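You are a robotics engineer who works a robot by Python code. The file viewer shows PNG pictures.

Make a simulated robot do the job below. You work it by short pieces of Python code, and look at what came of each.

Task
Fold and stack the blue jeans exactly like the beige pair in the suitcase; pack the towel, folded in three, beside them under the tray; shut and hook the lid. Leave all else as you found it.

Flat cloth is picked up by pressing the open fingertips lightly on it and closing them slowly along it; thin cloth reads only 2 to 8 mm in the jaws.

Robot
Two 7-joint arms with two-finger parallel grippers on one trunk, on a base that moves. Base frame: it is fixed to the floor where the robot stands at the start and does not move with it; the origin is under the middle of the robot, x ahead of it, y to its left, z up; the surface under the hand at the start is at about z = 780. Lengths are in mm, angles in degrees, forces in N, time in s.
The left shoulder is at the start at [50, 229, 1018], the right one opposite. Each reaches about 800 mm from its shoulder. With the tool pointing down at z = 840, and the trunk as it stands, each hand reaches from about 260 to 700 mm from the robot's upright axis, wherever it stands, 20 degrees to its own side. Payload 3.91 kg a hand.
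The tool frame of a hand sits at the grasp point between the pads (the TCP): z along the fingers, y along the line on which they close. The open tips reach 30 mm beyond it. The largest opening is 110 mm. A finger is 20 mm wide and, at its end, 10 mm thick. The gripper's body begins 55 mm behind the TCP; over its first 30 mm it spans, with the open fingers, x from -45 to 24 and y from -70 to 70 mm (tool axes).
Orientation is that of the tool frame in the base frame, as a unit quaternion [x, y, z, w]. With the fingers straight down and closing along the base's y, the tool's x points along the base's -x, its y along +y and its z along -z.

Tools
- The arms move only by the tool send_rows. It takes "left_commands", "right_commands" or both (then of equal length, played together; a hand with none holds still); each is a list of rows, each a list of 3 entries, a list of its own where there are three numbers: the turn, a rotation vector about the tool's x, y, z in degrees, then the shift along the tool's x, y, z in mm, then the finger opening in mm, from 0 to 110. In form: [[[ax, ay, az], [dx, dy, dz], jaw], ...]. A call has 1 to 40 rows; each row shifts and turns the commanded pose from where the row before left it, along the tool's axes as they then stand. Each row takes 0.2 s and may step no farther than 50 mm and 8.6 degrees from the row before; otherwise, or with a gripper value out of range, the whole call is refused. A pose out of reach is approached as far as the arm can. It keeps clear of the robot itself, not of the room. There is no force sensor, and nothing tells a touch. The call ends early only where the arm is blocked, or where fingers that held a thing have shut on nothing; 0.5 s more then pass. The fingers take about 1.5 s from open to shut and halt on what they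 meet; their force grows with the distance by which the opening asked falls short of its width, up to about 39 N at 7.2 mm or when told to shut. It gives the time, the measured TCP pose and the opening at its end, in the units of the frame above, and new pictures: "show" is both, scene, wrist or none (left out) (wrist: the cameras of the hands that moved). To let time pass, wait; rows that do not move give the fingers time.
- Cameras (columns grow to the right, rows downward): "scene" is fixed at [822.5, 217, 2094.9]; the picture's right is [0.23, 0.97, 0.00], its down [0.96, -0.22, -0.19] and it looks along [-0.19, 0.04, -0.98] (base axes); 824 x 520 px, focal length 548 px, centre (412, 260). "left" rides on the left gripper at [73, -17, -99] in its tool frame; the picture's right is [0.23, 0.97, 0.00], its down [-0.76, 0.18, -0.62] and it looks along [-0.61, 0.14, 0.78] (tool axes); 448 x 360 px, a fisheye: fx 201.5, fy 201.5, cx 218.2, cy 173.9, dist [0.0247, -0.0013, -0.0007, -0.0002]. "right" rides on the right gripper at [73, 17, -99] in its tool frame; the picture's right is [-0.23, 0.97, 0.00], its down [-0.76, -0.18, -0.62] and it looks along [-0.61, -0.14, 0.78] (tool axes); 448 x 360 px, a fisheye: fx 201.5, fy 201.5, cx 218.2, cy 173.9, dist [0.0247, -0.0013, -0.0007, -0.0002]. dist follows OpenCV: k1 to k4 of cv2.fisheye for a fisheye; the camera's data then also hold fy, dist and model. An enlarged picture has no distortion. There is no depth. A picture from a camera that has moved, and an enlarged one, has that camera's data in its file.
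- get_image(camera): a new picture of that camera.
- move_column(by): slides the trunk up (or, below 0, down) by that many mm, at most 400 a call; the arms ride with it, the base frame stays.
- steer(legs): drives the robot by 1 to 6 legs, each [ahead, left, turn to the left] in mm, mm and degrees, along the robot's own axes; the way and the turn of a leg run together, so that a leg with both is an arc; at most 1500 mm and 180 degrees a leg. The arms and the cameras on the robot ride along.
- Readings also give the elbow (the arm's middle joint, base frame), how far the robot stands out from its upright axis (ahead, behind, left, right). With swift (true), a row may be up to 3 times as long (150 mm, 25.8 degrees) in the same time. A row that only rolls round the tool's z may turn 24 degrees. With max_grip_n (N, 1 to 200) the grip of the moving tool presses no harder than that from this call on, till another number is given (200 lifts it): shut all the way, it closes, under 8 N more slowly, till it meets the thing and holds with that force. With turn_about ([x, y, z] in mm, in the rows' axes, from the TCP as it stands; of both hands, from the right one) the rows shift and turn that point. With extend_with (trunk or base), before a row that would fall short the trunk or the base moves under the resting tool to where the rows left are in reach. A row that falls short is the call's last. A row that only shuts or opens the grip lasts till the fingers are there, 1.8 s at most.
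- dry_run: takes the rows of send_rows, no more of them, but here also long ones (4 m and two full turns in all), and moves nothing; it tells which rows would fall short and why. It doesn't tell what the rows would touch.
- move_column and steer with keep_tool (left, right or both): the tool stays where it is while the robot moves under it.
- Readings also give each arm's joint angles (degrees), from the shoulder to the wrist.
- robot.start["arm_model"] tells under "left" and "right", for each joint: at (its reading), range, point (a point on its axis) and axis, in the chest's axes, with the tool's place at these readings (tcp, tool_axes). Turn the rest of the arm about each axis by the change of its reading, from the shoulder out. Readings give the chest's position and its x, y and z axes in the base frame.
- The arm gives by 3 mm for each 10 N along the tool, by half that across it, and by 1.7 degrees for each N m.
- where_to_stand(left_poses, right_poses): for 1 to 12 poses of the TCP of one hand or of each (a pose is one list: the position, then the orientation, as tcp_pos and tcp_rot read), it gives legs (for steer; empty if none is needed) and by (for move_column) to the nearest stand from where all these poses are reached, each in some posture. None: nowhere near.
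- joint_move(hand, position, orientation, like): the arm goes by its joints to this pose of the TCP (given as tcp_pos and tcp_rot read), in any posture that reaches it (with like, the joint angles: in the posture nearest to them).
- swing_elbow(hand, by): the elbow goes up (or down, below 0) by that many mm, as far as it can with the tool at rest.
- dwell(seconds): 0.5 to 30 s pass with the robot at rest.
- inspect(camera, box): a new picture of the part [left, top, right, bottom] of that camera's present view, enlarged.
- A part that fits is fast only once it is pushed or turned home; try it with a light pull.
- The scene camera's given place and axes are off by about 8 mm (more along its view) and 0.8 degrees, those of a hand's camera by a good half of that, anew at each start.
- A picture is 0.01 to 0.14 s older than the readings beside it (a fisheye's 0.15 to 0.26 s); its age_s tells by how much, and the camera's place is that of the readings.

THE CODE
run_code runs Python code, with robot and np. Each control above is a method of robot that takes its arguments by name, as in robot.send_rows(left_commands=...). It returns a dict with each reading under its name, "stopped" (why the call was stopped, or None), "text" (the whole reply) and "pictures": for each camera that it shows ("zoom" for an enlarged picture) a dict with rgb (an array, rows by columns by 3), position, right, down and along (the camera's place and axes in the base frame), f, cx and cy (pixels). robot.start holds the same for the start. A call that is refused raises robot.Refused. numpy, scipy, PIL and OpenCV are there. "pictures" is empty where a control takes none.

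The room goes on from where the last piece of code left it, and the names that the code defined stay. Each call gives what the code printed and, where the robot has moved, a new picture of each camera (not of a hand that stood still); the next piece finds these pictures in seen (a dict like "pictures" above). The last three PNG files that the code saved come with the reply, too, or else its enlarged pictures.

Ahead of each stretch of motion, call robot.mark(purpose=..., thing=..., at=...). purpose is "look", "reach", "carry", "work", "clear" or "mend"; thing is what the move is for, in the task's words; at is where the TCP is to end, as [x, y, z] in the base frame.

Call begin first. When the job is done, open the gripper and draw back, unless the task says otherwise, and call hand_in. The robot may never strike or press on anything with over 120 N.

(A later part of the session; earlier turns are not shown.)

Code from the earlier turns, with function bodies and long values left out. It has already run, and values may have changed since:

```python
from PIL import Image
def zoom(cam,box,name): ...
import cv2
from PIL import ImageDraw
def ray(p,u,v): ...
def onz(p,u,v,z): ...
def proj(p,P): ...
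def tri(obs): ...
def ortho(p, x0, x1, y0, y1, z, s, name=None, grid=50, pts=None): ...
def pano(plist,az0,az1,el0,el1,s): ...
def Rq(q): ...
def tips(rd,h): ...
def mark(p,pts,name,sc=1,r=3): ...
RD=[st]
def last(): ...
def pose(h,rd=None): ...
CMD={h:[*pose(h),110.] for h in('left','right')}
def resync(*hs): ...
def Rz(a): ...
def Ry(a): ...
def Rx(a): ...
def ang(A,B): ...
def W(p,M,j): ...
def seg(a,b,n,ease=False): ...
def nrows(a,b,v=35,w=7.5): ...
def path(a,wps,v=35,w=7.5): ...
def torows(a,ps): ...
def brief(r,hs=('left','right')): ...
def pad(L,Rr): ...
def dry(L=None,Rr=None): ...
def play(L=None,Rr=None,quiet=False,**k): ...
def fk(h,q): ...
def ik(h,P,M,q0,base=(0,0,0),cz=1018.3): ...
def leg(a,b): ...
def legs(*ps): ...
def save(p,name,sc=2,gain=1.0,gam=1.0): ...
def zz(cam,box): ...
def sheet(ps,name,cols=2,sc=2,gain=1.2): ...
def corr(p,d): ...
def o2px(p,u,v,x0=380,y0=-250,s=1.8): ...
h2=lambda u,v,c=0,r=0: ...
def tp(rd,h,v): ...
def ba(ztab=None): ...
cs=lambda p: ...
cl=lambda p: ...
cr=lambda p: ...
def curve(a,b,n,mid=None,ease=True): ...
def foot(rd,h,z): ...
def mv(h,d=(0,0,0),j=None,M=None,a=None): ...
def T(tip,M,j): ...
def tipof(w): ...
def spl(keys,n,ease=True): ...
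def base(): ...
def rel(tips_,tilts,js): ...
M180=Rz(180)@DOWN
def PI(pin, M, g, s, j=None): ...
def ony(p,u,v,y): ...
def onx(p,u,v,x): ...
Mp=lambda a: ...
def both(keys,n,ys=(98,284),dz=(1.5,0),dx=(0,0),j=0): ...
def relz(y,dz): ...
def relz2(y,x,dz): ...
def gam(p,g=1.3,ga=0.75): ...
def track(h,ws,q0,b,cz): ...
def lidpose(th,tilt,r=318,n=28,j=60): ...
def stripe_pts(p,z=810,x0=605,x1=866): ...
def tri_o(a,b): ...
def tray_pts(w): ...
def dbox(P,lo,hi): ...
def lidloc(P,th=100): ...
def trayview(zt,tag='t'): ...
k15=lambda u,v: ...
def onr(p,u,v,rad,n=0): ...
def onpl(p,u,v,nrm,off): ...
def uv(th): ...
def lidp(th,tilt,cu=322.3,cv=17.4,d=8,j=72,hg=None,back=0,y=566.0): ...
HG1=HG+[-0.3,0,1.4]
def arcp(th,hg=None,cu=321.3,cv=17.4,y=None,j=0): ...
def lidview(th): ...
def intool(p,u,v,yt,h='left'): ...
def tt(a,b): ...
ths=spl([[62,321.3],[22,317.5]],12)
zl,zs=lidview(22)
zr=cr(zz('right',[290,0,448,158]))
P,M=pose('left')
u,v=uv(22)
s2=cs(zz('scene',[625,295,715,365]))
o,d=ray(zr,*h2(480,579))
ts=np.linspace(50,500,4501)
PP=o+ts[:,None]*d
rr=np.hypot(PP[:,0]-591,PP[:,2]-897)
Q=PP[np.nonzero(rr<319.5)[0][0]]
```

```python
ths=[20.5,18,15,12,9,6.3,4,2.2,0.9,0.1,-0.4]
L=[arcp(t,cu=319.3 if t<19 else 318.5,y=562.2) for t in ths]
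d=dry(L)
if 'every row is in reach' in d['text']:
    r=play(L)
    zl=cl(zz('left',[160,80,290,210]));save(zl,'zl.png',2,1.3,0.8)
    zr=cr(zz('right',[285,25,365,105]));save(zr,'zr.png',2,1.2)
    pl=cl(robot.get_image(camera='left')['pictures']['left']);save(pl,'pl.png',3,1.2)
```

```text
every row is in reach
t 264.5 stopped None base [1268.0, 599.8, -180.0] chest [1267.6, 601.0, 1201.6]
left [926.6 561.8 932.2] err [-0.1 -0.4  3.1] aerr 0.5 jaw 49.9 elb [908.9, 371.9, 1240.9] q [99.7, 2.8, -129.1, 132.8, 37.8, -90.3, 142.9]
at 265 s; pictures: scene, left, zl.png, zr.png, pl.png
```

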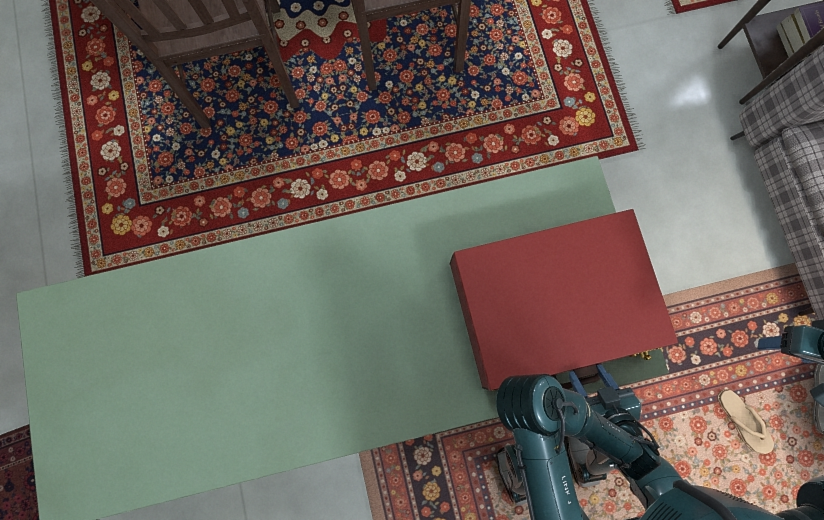

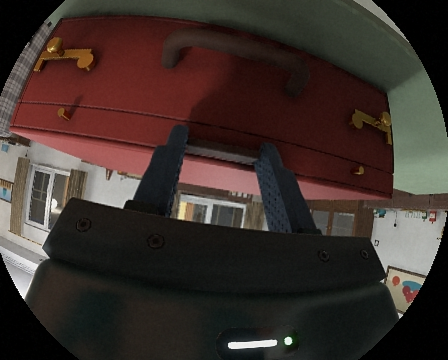

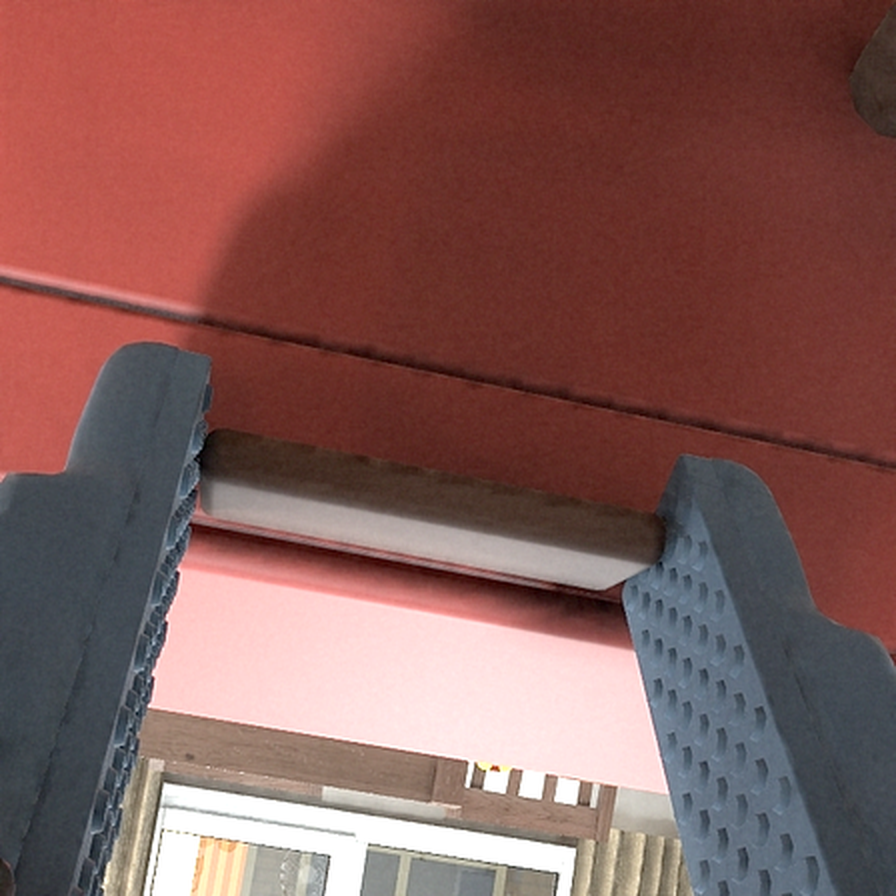

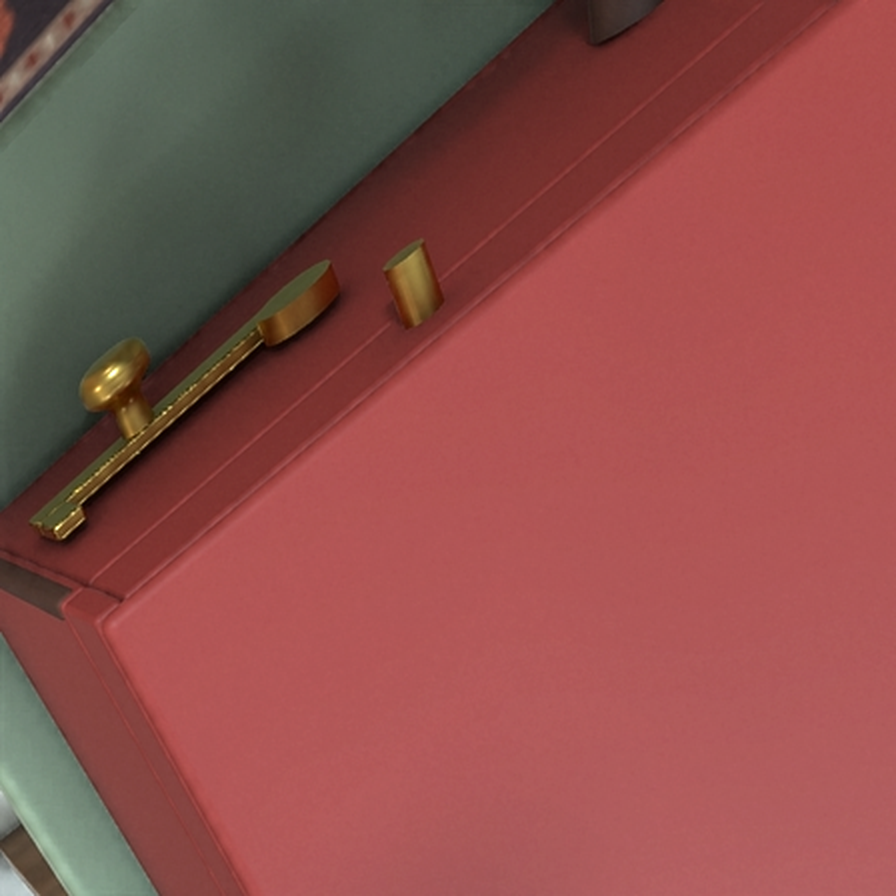

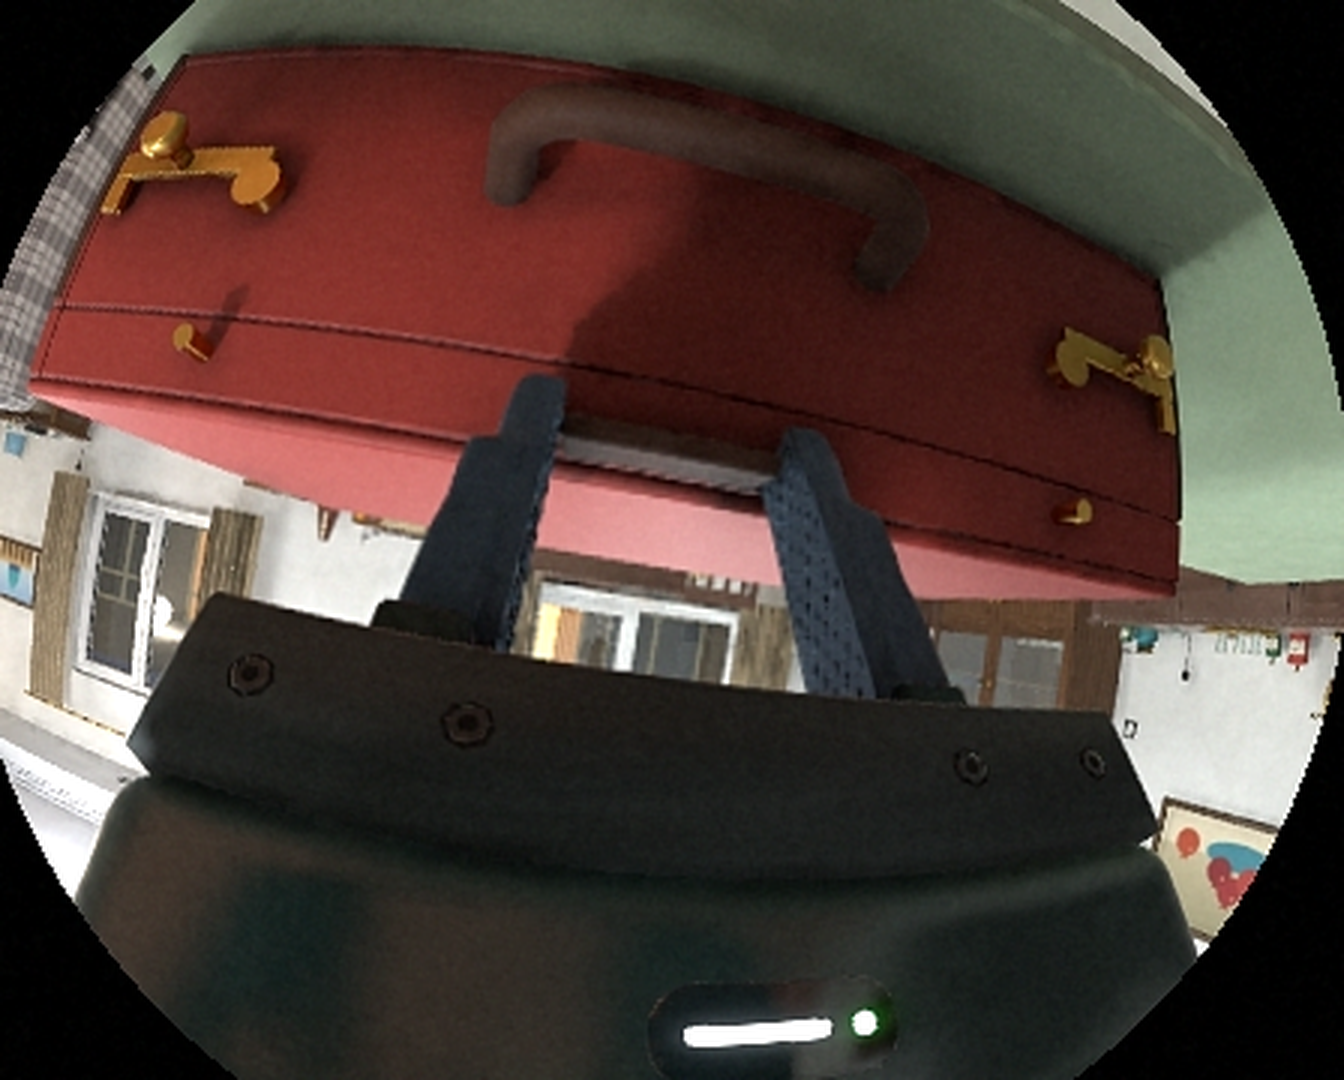

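```python
hB=cl(zz('left',[25,30,105,125]));hA=cl(zz('left',[335,100,405,185]))
def orthox(p,x,y0,y1,z0,z1,s,grid=10):
    # image right=+y, up=+z
    ys=np.arange(y0,y1,1/s);zs=np.arange(z1,z0,-1/s);Z,Y=np.meshgrid(zs,ys,indexing='ij')
    uvv=proj(p,np.stack([np.full_like(Y,x),Y,Z],-1)).astype(np.float32)
    I=Image.fromarray(cv2.remap(p['rgb'],uvv[...,0],uvv[...,1],cv2.INTER_CUBIC));D=ImageDraw.Draw(I,'RGBA')
    for z in range(int(np.ceil(z0/grid)*grid),int(z1),grid):
        D.line([(0,(z1-z)*s),(I.width,(z1-z)*s)],fill=(255,255,255,60));D.text((2,(z1-z)*s),str(z),fill=(255,255,0,255))
    for y in range(int(np.ceil(y0/grid)*grid),int(y1),grid):
        D.line([((y-y0)*s,0),((y-y0)*s,I.height)],fill=(255,255,255,60));D.text(((y-y0)*s+2,2),str(y),fill=(255,255,0,255))
    return I
def side(ims,name):
    o=Image.new('RGB',(sum(i.width+8 for i in ims),max(i.height for i in ims)));x=0
    for i in ims:o.paste(i,(x,0));x+=i.width+8
    o.save(name)
side([orthox(gam(hA,1.3),902,345,465,820,935,6),orthox(gam(hB,1.3),902,665,785,820,935,6)],'hk.png')
sheet([hB,hA],'z.png',2,2,1.4)
sB=cs(zz('scene',[610,330,690,380]));ortho(gam(sB,1.1),885,935,665,785,848,8,'sB.png',grid=10)
```

```text
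at 265 s; pictures: hk.png, z.png, sB.png
```

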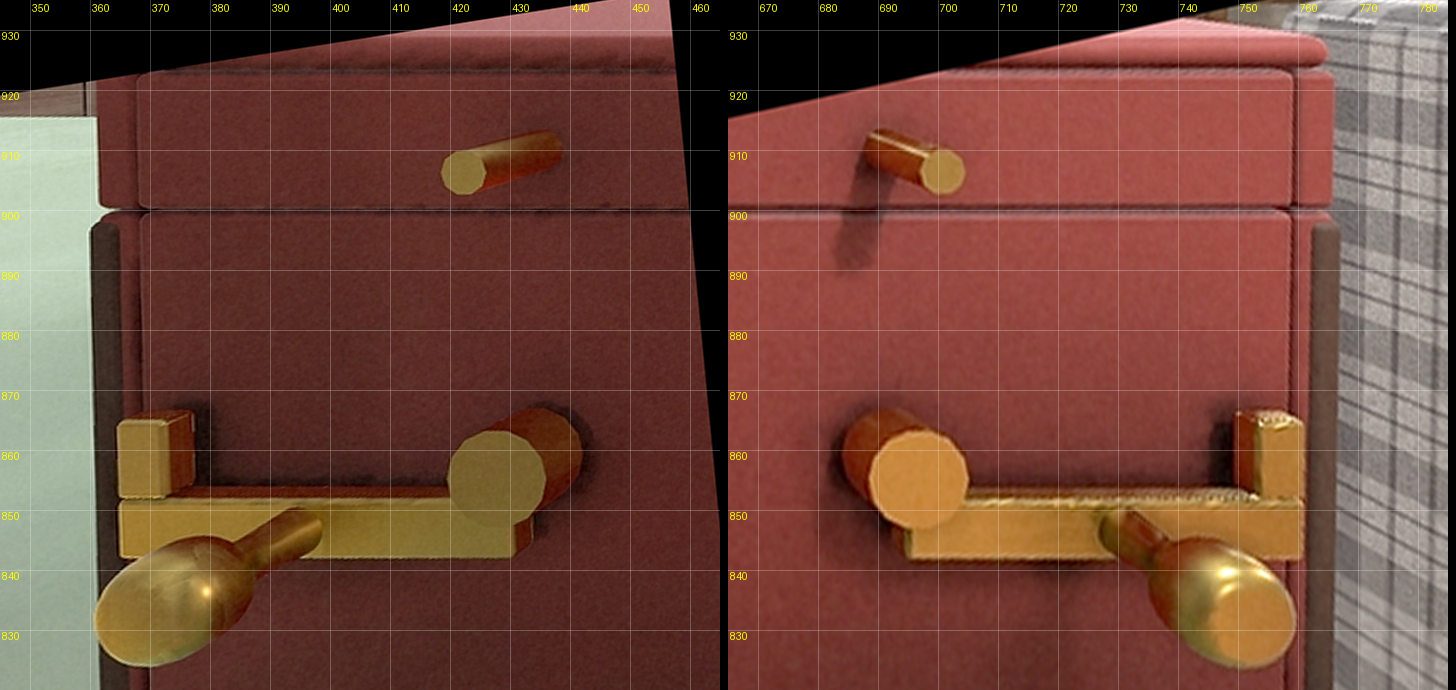

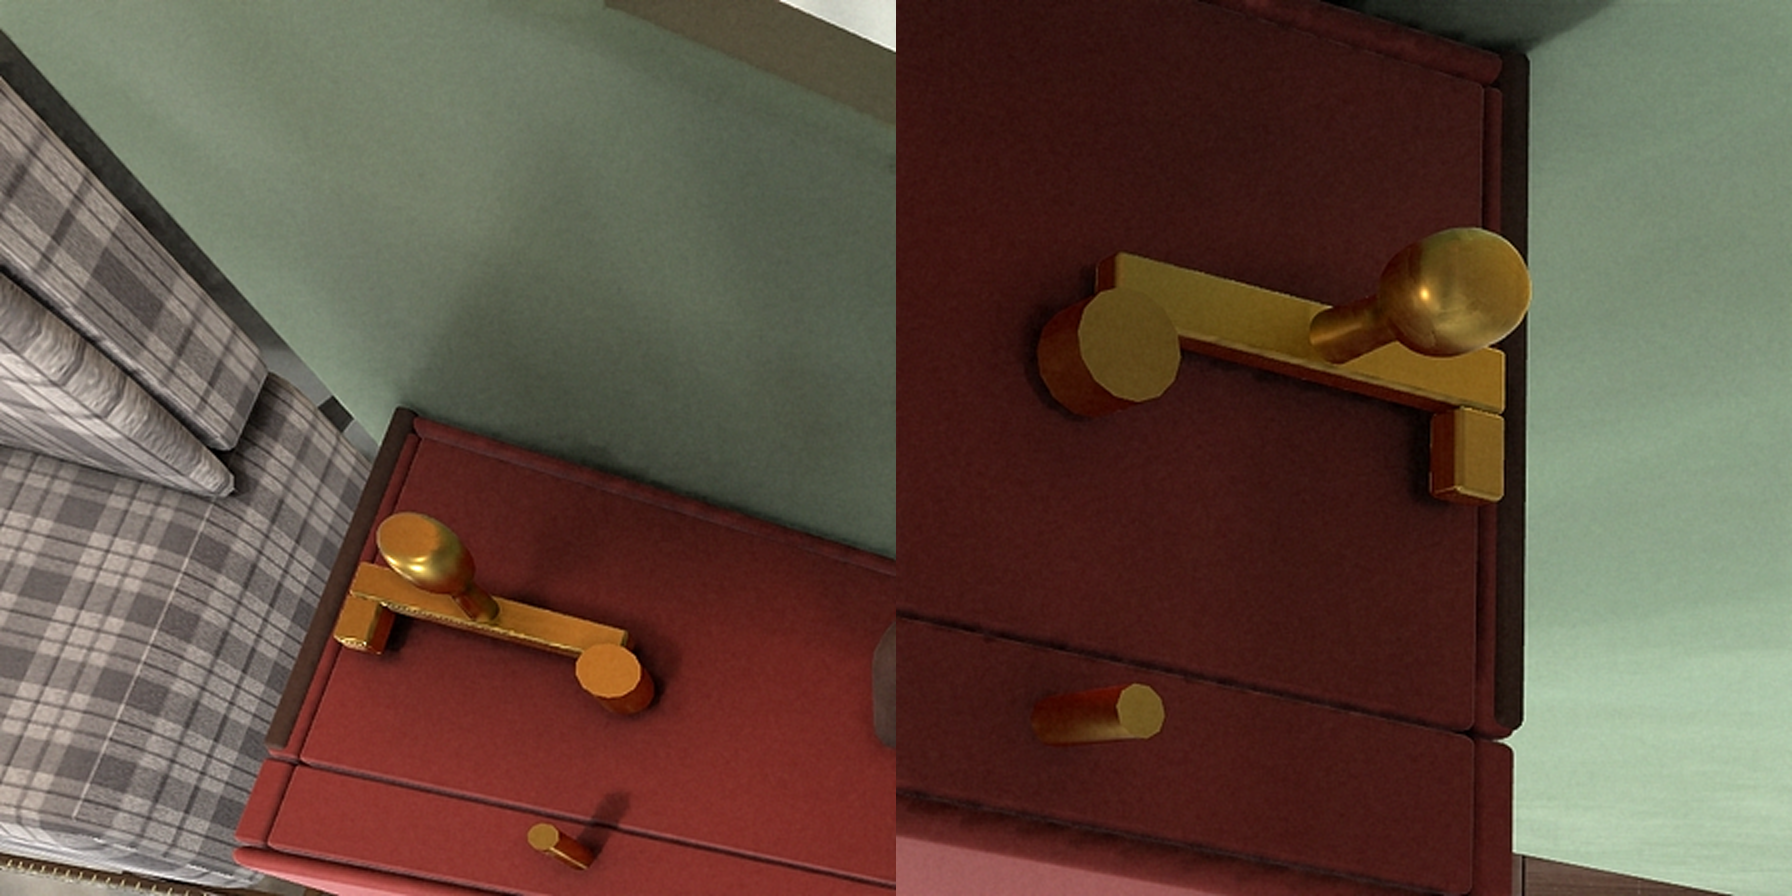

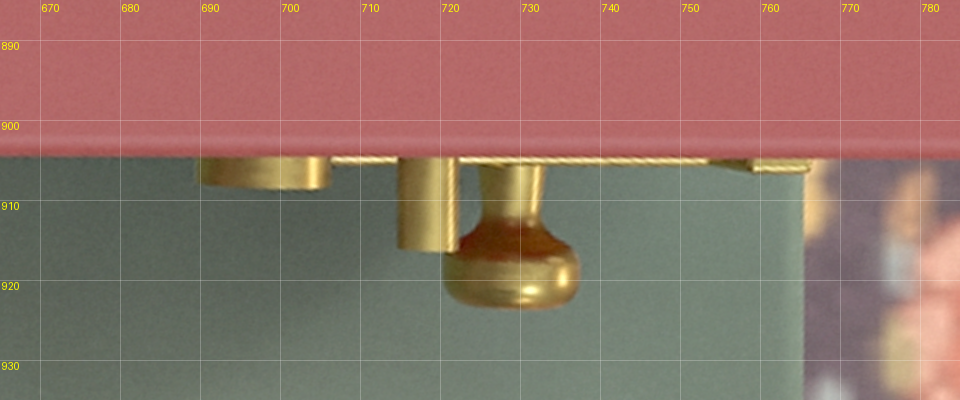

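```python
TILT=30
def hookp(h,ang,piv,xk=918.5,d=13,e=5,j=0,back=0,lead=True,tilt=TILT):
    s=-1 if h=='left' else 1
    a=np.radians(ang-14.5);Rk=37.2
    c=np.array([xk,piv[0]+s*Rk*np.cos(a),piv[1]+Rk*np.sin(a)])
    if lead: c[2]+=6*min(1,max(ang,0)/40)-3*max(0,min(1,(ang-40)/40))
    M=Ry(tilt)@M180
    return T(c+M[:,2]*(d-back)+M[:,0]*(10-e),M,j)
PA=(432.5,856.5);PB=(694,857)
b,cz=base()
for dz in (0,70):
  for h,pv in(('left',PA),('right',PB)):
    ws=[hookp(h,0,pv,back=35)]+[hookp(h,a_,pv) for a_ in(0,30,60,90)]+[hookp(h,90,pv,back=40)]
    e,m,jj,qs=track(h,ws,last()[h+'_joint angles'],b,cz+dz);print(dz,h,e,m,jj,qs[0].round(0),qs[-1].round(0))
print(hookp('left',0,PA)[0],hookp('right',0,PB)[0])
```

```text
0 left 25.3 1.0 3 [ 101.   46. -146.  143.   21.  -68.  120.] [ 111.   37. -139.  143.   43.  -67.  119.]
0 right 0.0 1.2 4 [  84.   36. -124.  140. -151.   83.  -62.] [  90.   31. -116.  143. -138.   89.  -61.]
70 left 0.0 1.0 3 [  87.   42. -146.  133.   11.  -67.  124.] [  94.   39. -142.  141.   21.  -73.  124.]
70 right 0.0 1.0 5 [  74.   33. -128.  130. -162.   79.  -61.] [  80.   29. -122.  135. -151.   86.  -60.]
[931.33012702 396.48490778 859.40829571] [931.33012702 730.01509222 859.90829571]
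at 265 s; pictures: none, as the robot has not moved
```

```python
def sh(ws,dz): return [W(w[0]+[0,0,dz],w[1],w[2]) for w in ws]
for tilt in (30,24):
  for dz in (0,70):
    aL=CMD['left'];aR=CMD['right']
    preL=hookp('left',0,PA,back=35,j=40,tilt=tilt);preR=hookp('right',0,PB,back=35,j=40,tilt=tilt)
    stL=W(aL[0]+[12,0,0 if dz else 25],aL[1],66)
    pL,pR=sh([preL,preR],-dz)
    L=[stL]+curve(stL,pL,10,mid=(8,-25,25))+sh([hookp('left',a_,PA,tilt=tilt) for a_ in(0,30,60,90)]+[hookp('left',90,PA,back=40,tilt=tilt)],-dz)
    Rr=[aR]+curve(aR,pR,10,mid=(25,0,15))+sh([hookp('right',a_,PB,tilt=tilt) for a_ in(0,30,60,90)]+[hookp('right',90,PB,back=40,tilt=tilt)],-dz)
    print('tilt',tilt,'dz',dz);d=dry(L,Rr)
```

```text
tilt 30 dz 0
left hand would fall short: row 4, 5, 6, 7, 16 (row 4: joint 4 at its end (1 is at the shoulder); short by 13.0 mm and 1.0 degrees; the last pose is in reach with the trunk moved by 50.0 mm; with extend_with the robot looks for a place from which the rows are in reach)
right hand would fall short: row 5, 6, 7, 8, 9, 10, 11 (row 5: joint 4 at its end (1 is at the shoulder); short by 20.0 mm and 3.0 degrees; another posture of the arm reaches the last pose; with extend_with the robot looks for a place from which the rows are in reach)
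tilt 30 dz 70
right hand would fall short: row 5, 6, 7, 8, 9, 10 (row 5: joint 4 at its end (1 is at the shoulder); short by 31.0 mm and 4.0 degrees; another posture of the arm reaches the last pose; with extend_with the robot looks for a place from which the rows are in reach)
tilt 24 dz 0
left hand would fall short: row 4, 5, 6, 7 (row 4: joint 4 at its end (1 is at the shoulder); short by 12.0 mm and 1.0 degrees; the last pose is in reach with the trunk moved by 50.0 mm; with extend_with the robot looks for a place from which the rows are in reach)
right hand would fall short: row 5, 6, 7, 8 (row 5: joint 4 at its end (1 is at the shoulder); short by 7.0 mm and 1.0 degrees; another posture of the arm reaches the last pose; with extend_with the robot looks for a place from which the rows are in reach)
tilt 24 dz 70
right hand would fall short: row 5, 6, 7 (row 5: joint 4 at its end (1 is at the shoulder); short by 13.0 mm and 2.0 degrees; another posture of the arm reaches the last pose; with extend_with the robot looks for a place from which the rows are in reach)
at 265 s; pictures: scene
```

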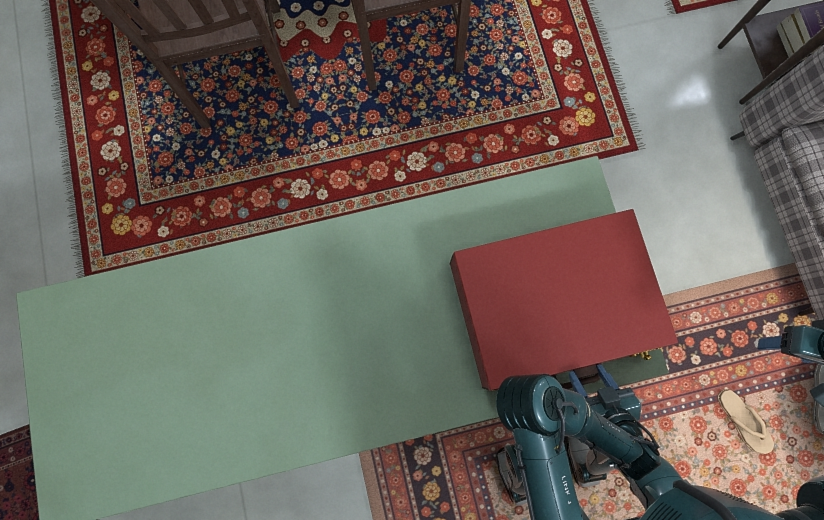

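```python
def shx(ws,dx): return [W(w[0]+[dx,0,0],w[1],w[2]) for w in ws]
for tilt in (30,36):
  for dx in (60,80):
    aL=CMD['left'];aR=CMD['right']
    preL=hookp('left',0,PA,back=35,j=40,tilt=tilt);preR=hookp('right',0,PB,back=35,j=40,tilt=tilt)
    pL,pR=shx([preL,preR],-dx)
    L=curve(aL,pL,10,mid=(0,-15,5))+shx([hookp('left',a_,PA,tilt=tilt) for a_ in(0,30,60,90)]+[hookp('left',90,PA,back=50,tilt=tilt)],-dx)
    Rr=curve(aR,pR,10,mid=(0,0,0))+shx([hookp('right',a_,PB,tilt=tilt) for a_ in(0,30,60,90)]+[hookp('right',90,PB,back=50,tilt=tilt)],-dx)
    print('tilt',tilt,'dx',dx);d=dry(L,Rr)
```

```text
tilt 30 dx 60
every row is in reach
tilt 30 dx 80
every row is in reach
tilt 36 dx 60
every row is in reach
tilt 36 dx 80
every row is in reach
at 265 s; pictures: scene
```

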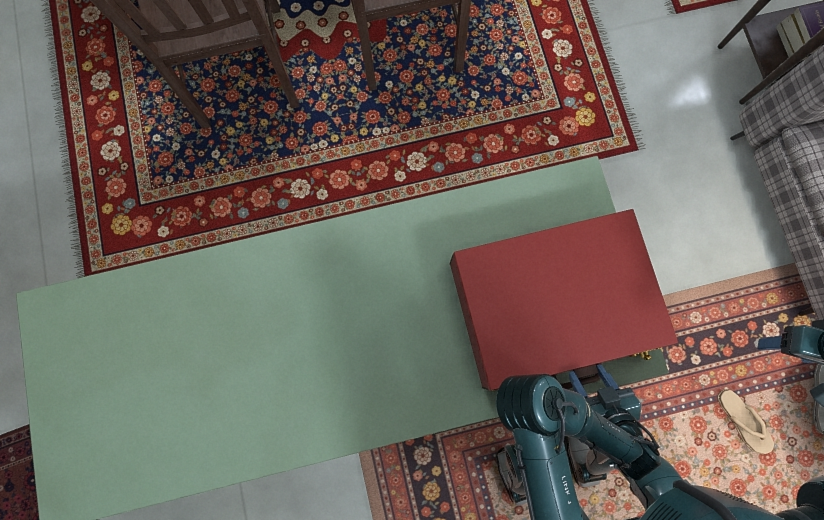

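```python
robot.mark(purpose='clear',thing='lid tab',at=[992,562,932])
r=play([mv('left',(1,0,3),j=64)],quiet=True)
r=robot.steer(legs=[[-65,0,0]]);RD.append(r);resync();brief(r)
aL=CMD['left'];aR=CMD['right']
preL=hookp('left',0,PA,back=32,j=38);preR=hookp('right',0,PB,back=32,j=38)
L=curve(aL,preL,12,mid=(0,-20,8));Rr=curve(aR,preR,12,mid=(0,0,0))
for a,X in((aL,L),(aR,Rr)):
    rows=torows(a,X);print(max(np.linalg.norm(r_[0]) for r_ in rows),max(np.linalg.norm(r_[1]) for r_ in rows))
d=dry(L,Rr)
if 'every row is in reach' in d['text'] and not r['stopped']:
    robot.mark(purpose='reach',thing='both lid hooks',at=hookp('left',0,PA)[0].round().tolist())
    r=play(L,Rr)
    zl=cl(zz('left',[140,30,300,190]));zr=cr(zz('right',[140,30,300,190]));sheet([zl,zr],'z.png',2,2,1.3)
    s3=cs(zz('scene',[470,320,700,440]));save(s3,'s3.png',1.5,1.2,0.9)
```

```text
t 266.6 stopped None base [1332.4, 602.3, -179.7] chest [1332.9, 601.3, 1201.1]
left [994.  562.1 932.2] err [0. 0. 0.] aerr 0.0 jaw 63.8 elb [975.1, 371.0, 1241.0] q [99.7, 3.1, -128.9, 133.1, 37.9, -89.9, 143.0]
right [1010.   872.7 1115.8] err [0. 0. 0.] aerr 0.0 jaw 69.1 elb [1184.0, 1116.0, 1274.1] q [130.1, 70.4, -111.4, 129.8, -69.3, 94.7, -92.1]
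1.546029411104459 19.921645388872875
4.387196053289618 28.623620613053127
every row is in reach
t 269.7 stopped None base [1332.8, 602.3, -179.7] chest [1332.7, 601.0, 1200.6]
left [946.9 396.3 886.7] err [-0.4 -0.2 -0.4] aerr 0.3 jaw 37.4 elb [1086.0, 132.2, 1188.1] q [89.6, 53.6, -125.1, 132.0, 31.3, -65.4, 98.3]
right [948.1 729.7 887.2] err [ 0.8 -0.3 -0.4] aerr 0.2 jaw 37.9 elb [1014.9, 988.0, 1202.1] q [92.9, 33.7, -127.2, 128.9, -143.8, 70.4, -66.8]
at 270 s; pictures: scene, right, left, z.png, s3.png
```

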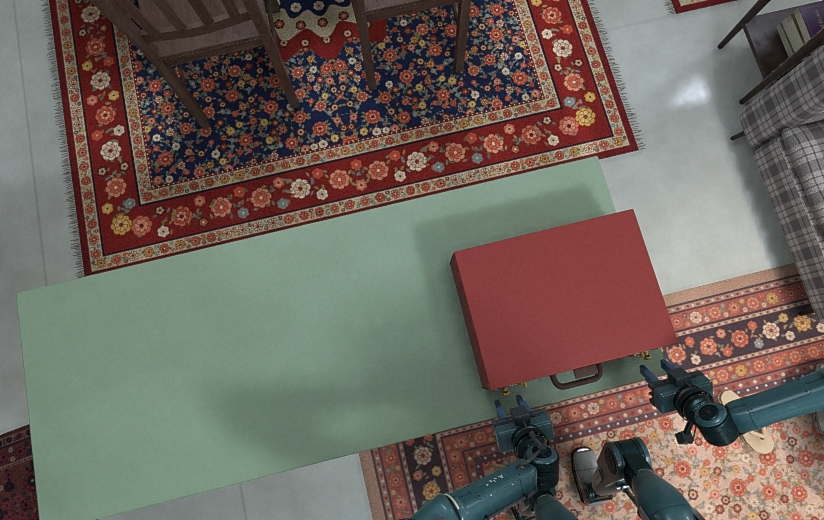

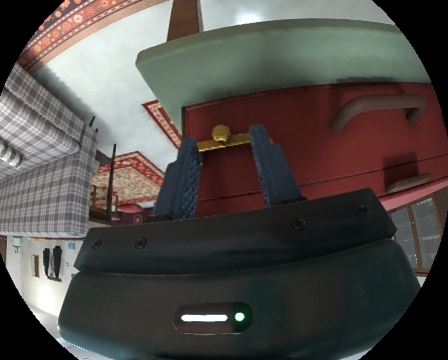

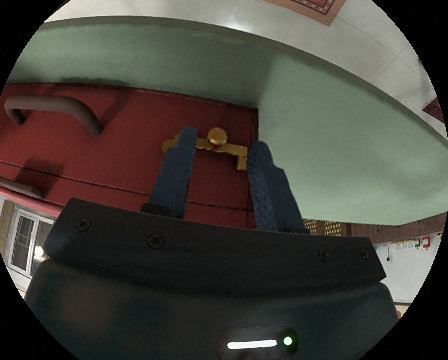

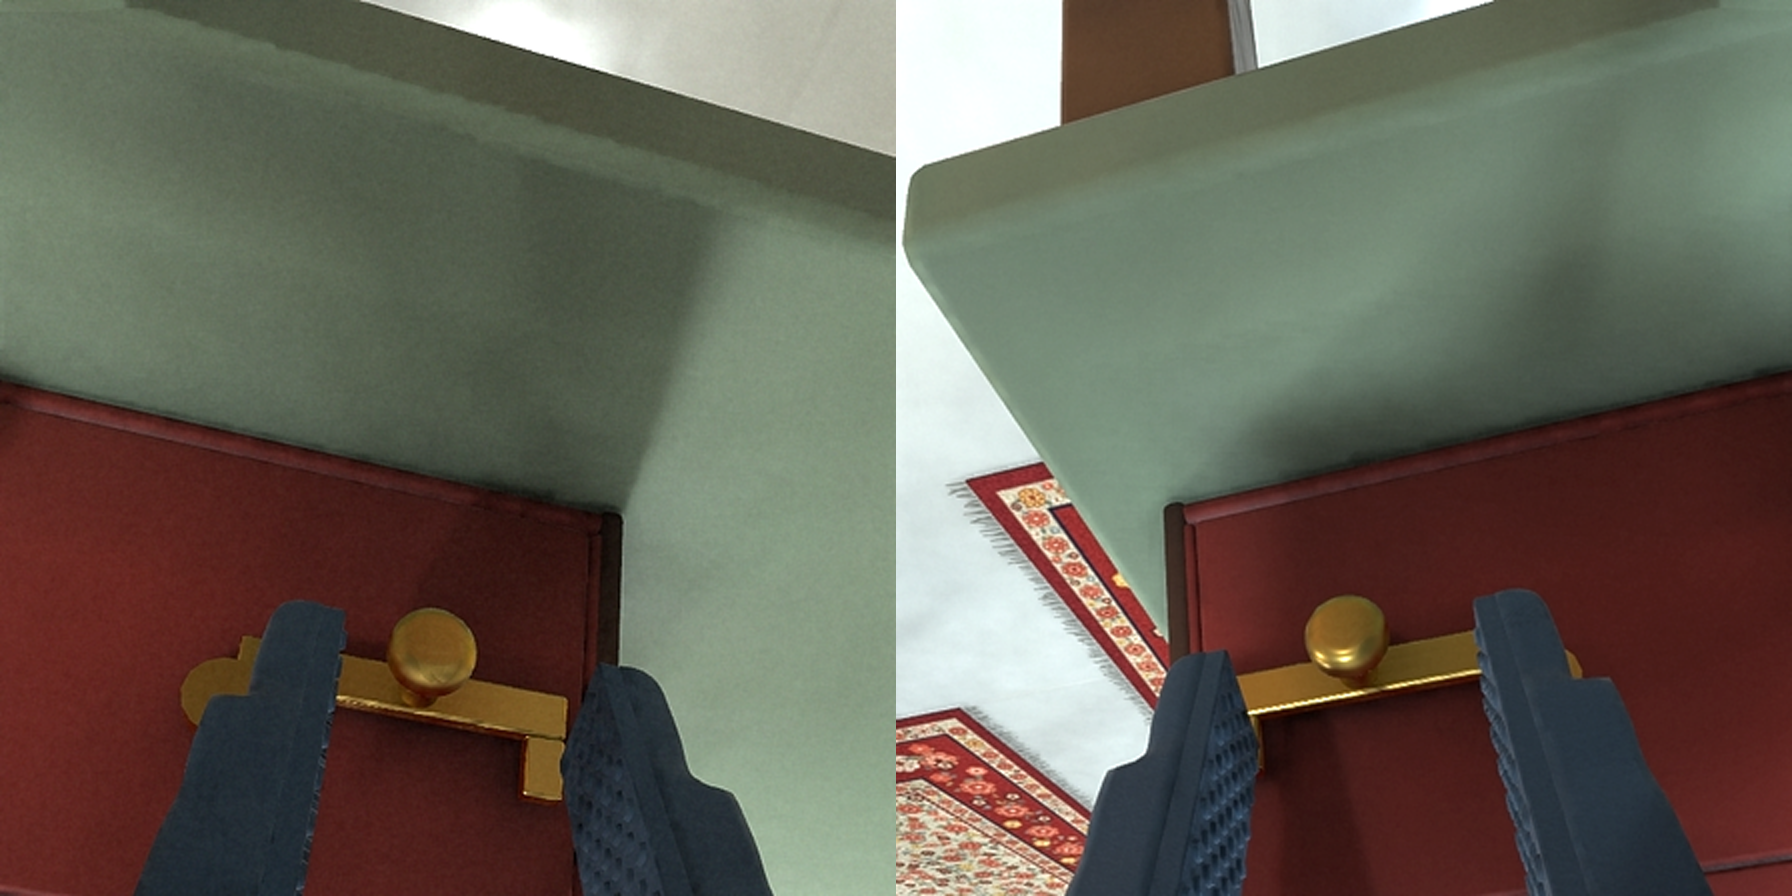

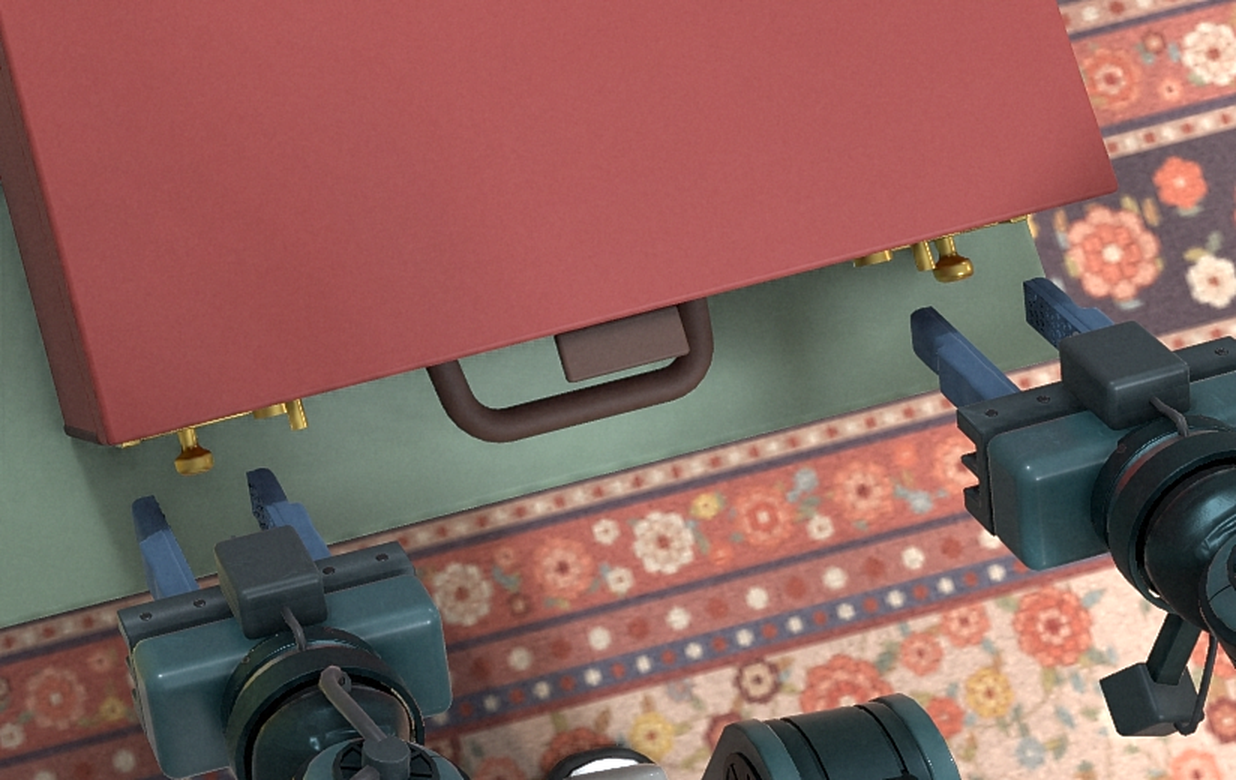

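```python
sA=cs(zz('scene',[485,375,540,415]));sB=cs(zz('scene',[625,340,680,385]))
ex={}
for h,s_,z_,nm in(('left',sA,zl,'sA.png'),('right',sB,zr,'sB.png')):
    P,M=pose(h);g=last()[h+'_gripper_width']+3
    pts=[P+M@[x,y,30] for x in(10,-10) for y in(-g/2,g/2)]
    ex[h]=pts
    I=Image.fromarray(gam(s_,1.3,0.8)['rgb']).resize((1236,780),Image.LANCZOS);D=ImageDraw.Draw(I)
    for q in pts:
        u,v=proj(s_,q)*1.5+.25;D.ellipse([u-4,v-4,u+4,v+4],outline=(255,255,0))
        print(h,q.round(1),(round(u),round(v)),(proj(z_,q)*2+.5).round(0))
    I.save(nm)
```

```text
left [940.7 416.4 855.6] (706, 528) [349. 589.]
left [940.5 376.  855.8] (361, 616) [601. 642.]
left [923.3 416.5 865.6] (680, 378) [330. 699.]
left [923.2 376.1 865.7] (333, 467) [563. 745.]
right [941.7 750.2 856.3] (771, 438) [315. 645.]
right [941.8 709.3 856.2] (468, 517) [561. 594.]
right [924.4 750.2 866.3] (761, 304) [350. 743.]
right [924.5 709.3 866.2] (456, 383) [577. 699.]
at 270 s; pictures: sA.png, sB.png
```

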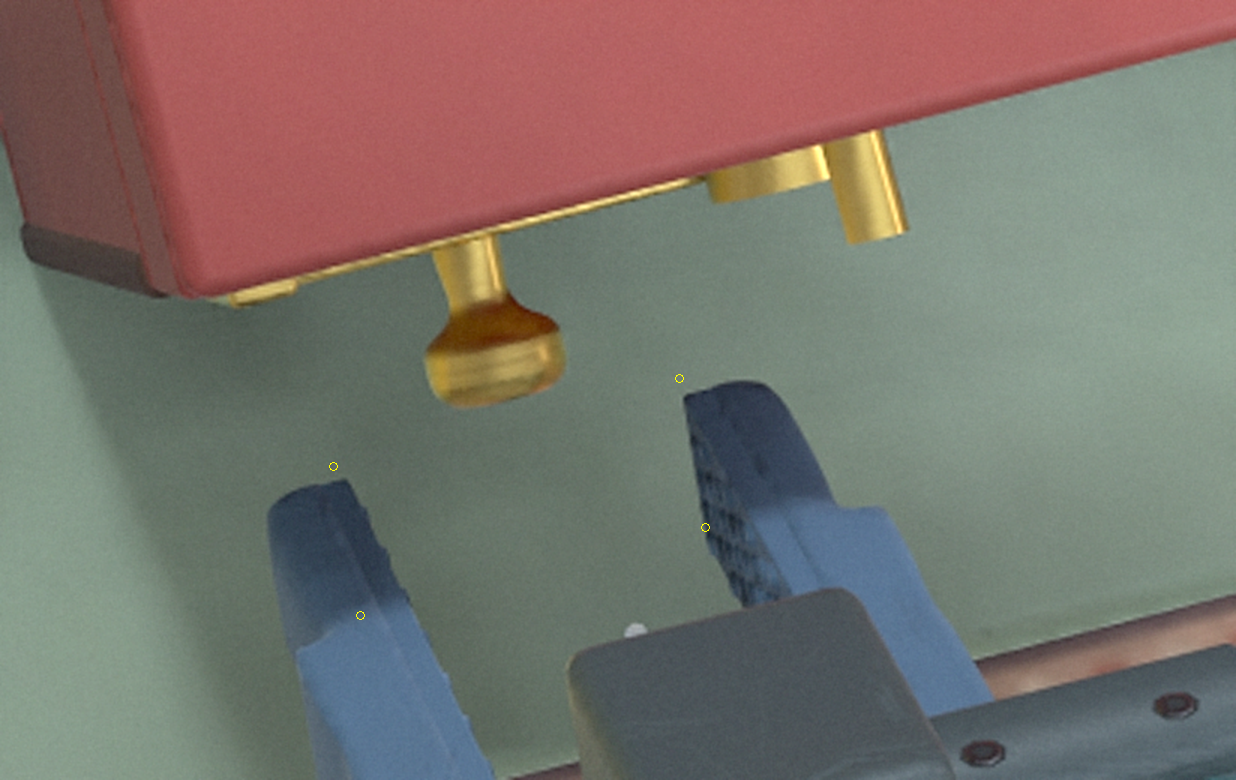

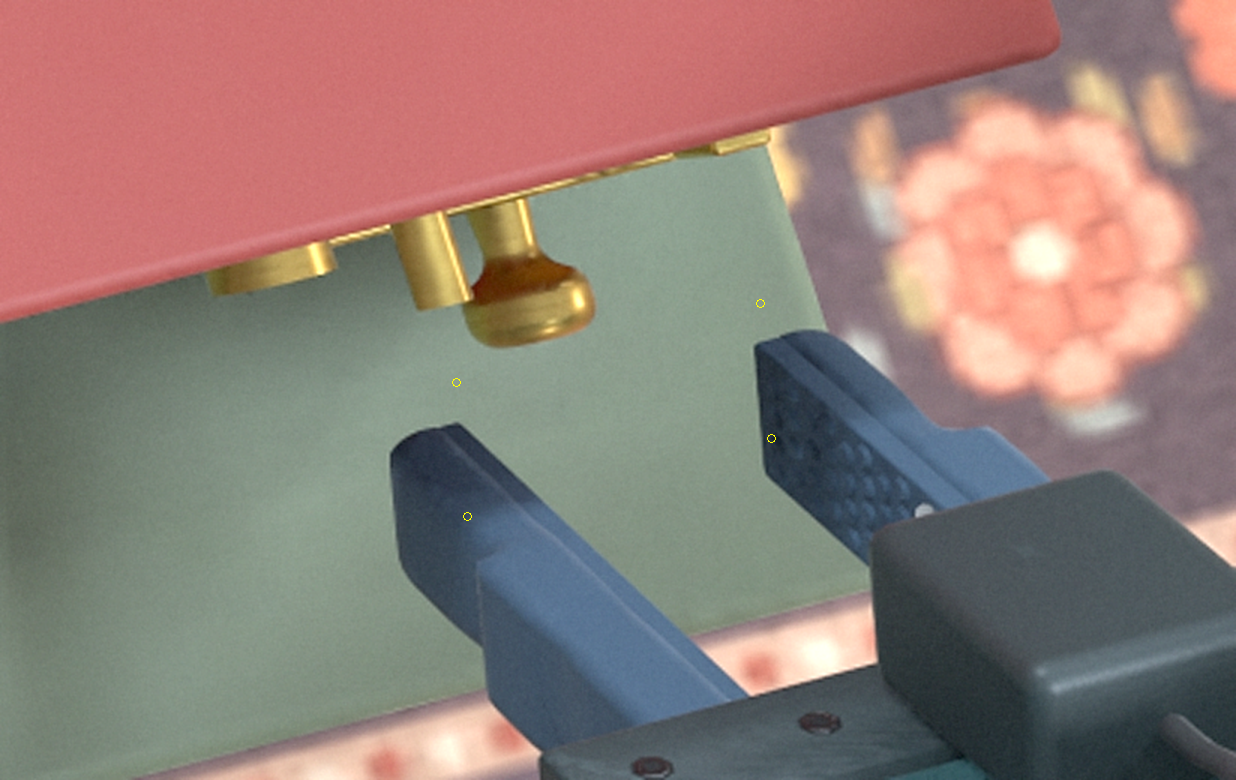

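```python
def t2(zp,a,sp,b):
    X,e=tri([(zp,*h2(*a)),(sp,*k15(*b))]);return X,e
l_low=t2(zl,(344,611),sA,(708,540));l_up=t2(zl,(562,763),sA,(347,479));kA=t2(zl,(433,652),sA,(495,357))
r_low=t2(zr,(1227-896,650),sB,(766,472));r_up=t2(zr,(1261-896,747),sB,(755,346));kB=t2(zr,(1347-896,638),sB,(529,303))
oL=((l_low[0]-ex['left'][0])+(l_up[0]-ex['left'][3]))/2;oR=((r_low[0]-ex['right'][0])+(r_up[0]-ex['right'][2]))/2
for n_,x in(('l_low',l_low),('l_up',l_up),('kA',kA),('r_low',r_low),('r_up',r_up),('kB',kB)):print(n_,x[0].round(1),x[1])
print('offsets',oL.round(1),oR.round(1))
KA=kA[0]-oL;KB=kB[0]-oR;print('knobs in told frames',KA.round(1),KB.round(1))
```

```text
l_low [941.5 416.1 860.2] [0.5, 0.5]
l_up [924.6 376.6 869.9] [0.2, 0.2]
kA [917.4 399.7 848.9] [0.2, 0.2]
r_low [945.2 746.6 860.2] [0.1, 0.1]
r_up [928.9 746.2 870. ] [0.1, 0.1]
kB [918.8 730.1 845.3] [0.0, 0.0]
offsets [1.1 0.  4.4] [ 4.  -3.8  3.8]
knobs in told frames [916.3 399.6 844.5] [914.8 733.9 841.5]
at 270 s; pictures: none, as the robot has not moved
```

```python
PA=(KA[1]+36,KA[2]+9.3);PB=(KB[1]-36,KB[2]+9.3)
hl=lambda a_,**k:hookp('left',a_,PA,xk=KA[0],**k)
hr=lambda a_,**k:hookp('right',a_,PB,xk=KB[0],**k)
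gL=hl(0,j=30);gR=hr(0,j=30)
L=seg(CMD['left'],gL,4,True);Rr=seg(CMD['right'],gR,4,True)
arcs=np.linspace(0,92,8)
d=dry(L+[hl(a_) for a_ in arcs],Rr+[hr(a_) for a_ in arcs])
if 'every row is in reach' in d['text']:
    robot.mark(purpose='reach',thing='both lid hooks',at=gL[0].round().tolist())
    r=play(L,Rr)
    r=play([mv('left',j=0)],[mv('right',j=0)],max_grip_n=9)
def hookview():
    zl=cl(zz('left',[165,85,285,205]));zr=cr(zz('right',[165,85,285,205]));sheet([gam(zl,1.3,.8),gam(zr,1.3,.8)],'z.png',2,2,1.0)
    sA=cs(zz('scene',[485,370,545,410]));sB=cs(zz('scene',[620,335,680,380]));sheet([gam(sA,1.2,.8),gam(sB,1.2,.8)],'s.png',2,1,1.0)
    return zl,zr,sA,sB
zl,zr,sA,sB=hookview()
```

```text
every row is in reach
t 271.1 stopped None base [1332.8, 602.3, -179.7] chest [1332.7, 601.1, 1200.6]
left [929.  399.6 856.9] err [-0.1 -0.   0.2] aerr 0.3 jaw 31.4 elb [1074.0, 143.9, 1172.0] q [85.2, 50.1, -124.5, 125.2, 29.1, -62.3, 98.9]
right [928.1 733.6 853.6] err [ 0.4 -0.3 -0.1] aerr 0.4 jaw 31.4 elb [1013.0, 983.9, 1182.9] q [89.0, 32.8, -128.6, 121.9, -147.1, 65.9, -68.0]
t 273.2 stopped None base [1332.8, 602.3, -179.7] chest [1332.9, 601.0, 1200.6]
left [929.9 399.6 857.1] err [ 0.8 -0.   0.4] aerr 0.3 jaw 15.6 elb [1074.0, 143.9, 1172.0] q [85.2, 50.3, -124.5, 125.3, 29.1, -62.4, 98.8]
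right [928.1 733.4 853.6] err [ 0.4 -0.5 -0.1] aerr 0.4 jaw 15.6 elb [1013.0, 983.9, 1182.9] q [89.0, 32.8, -128.6, 121.8, -147.1, 65.8, -68.0]
at 273 s; pictures: scene, right, left, z.png, s.png
```

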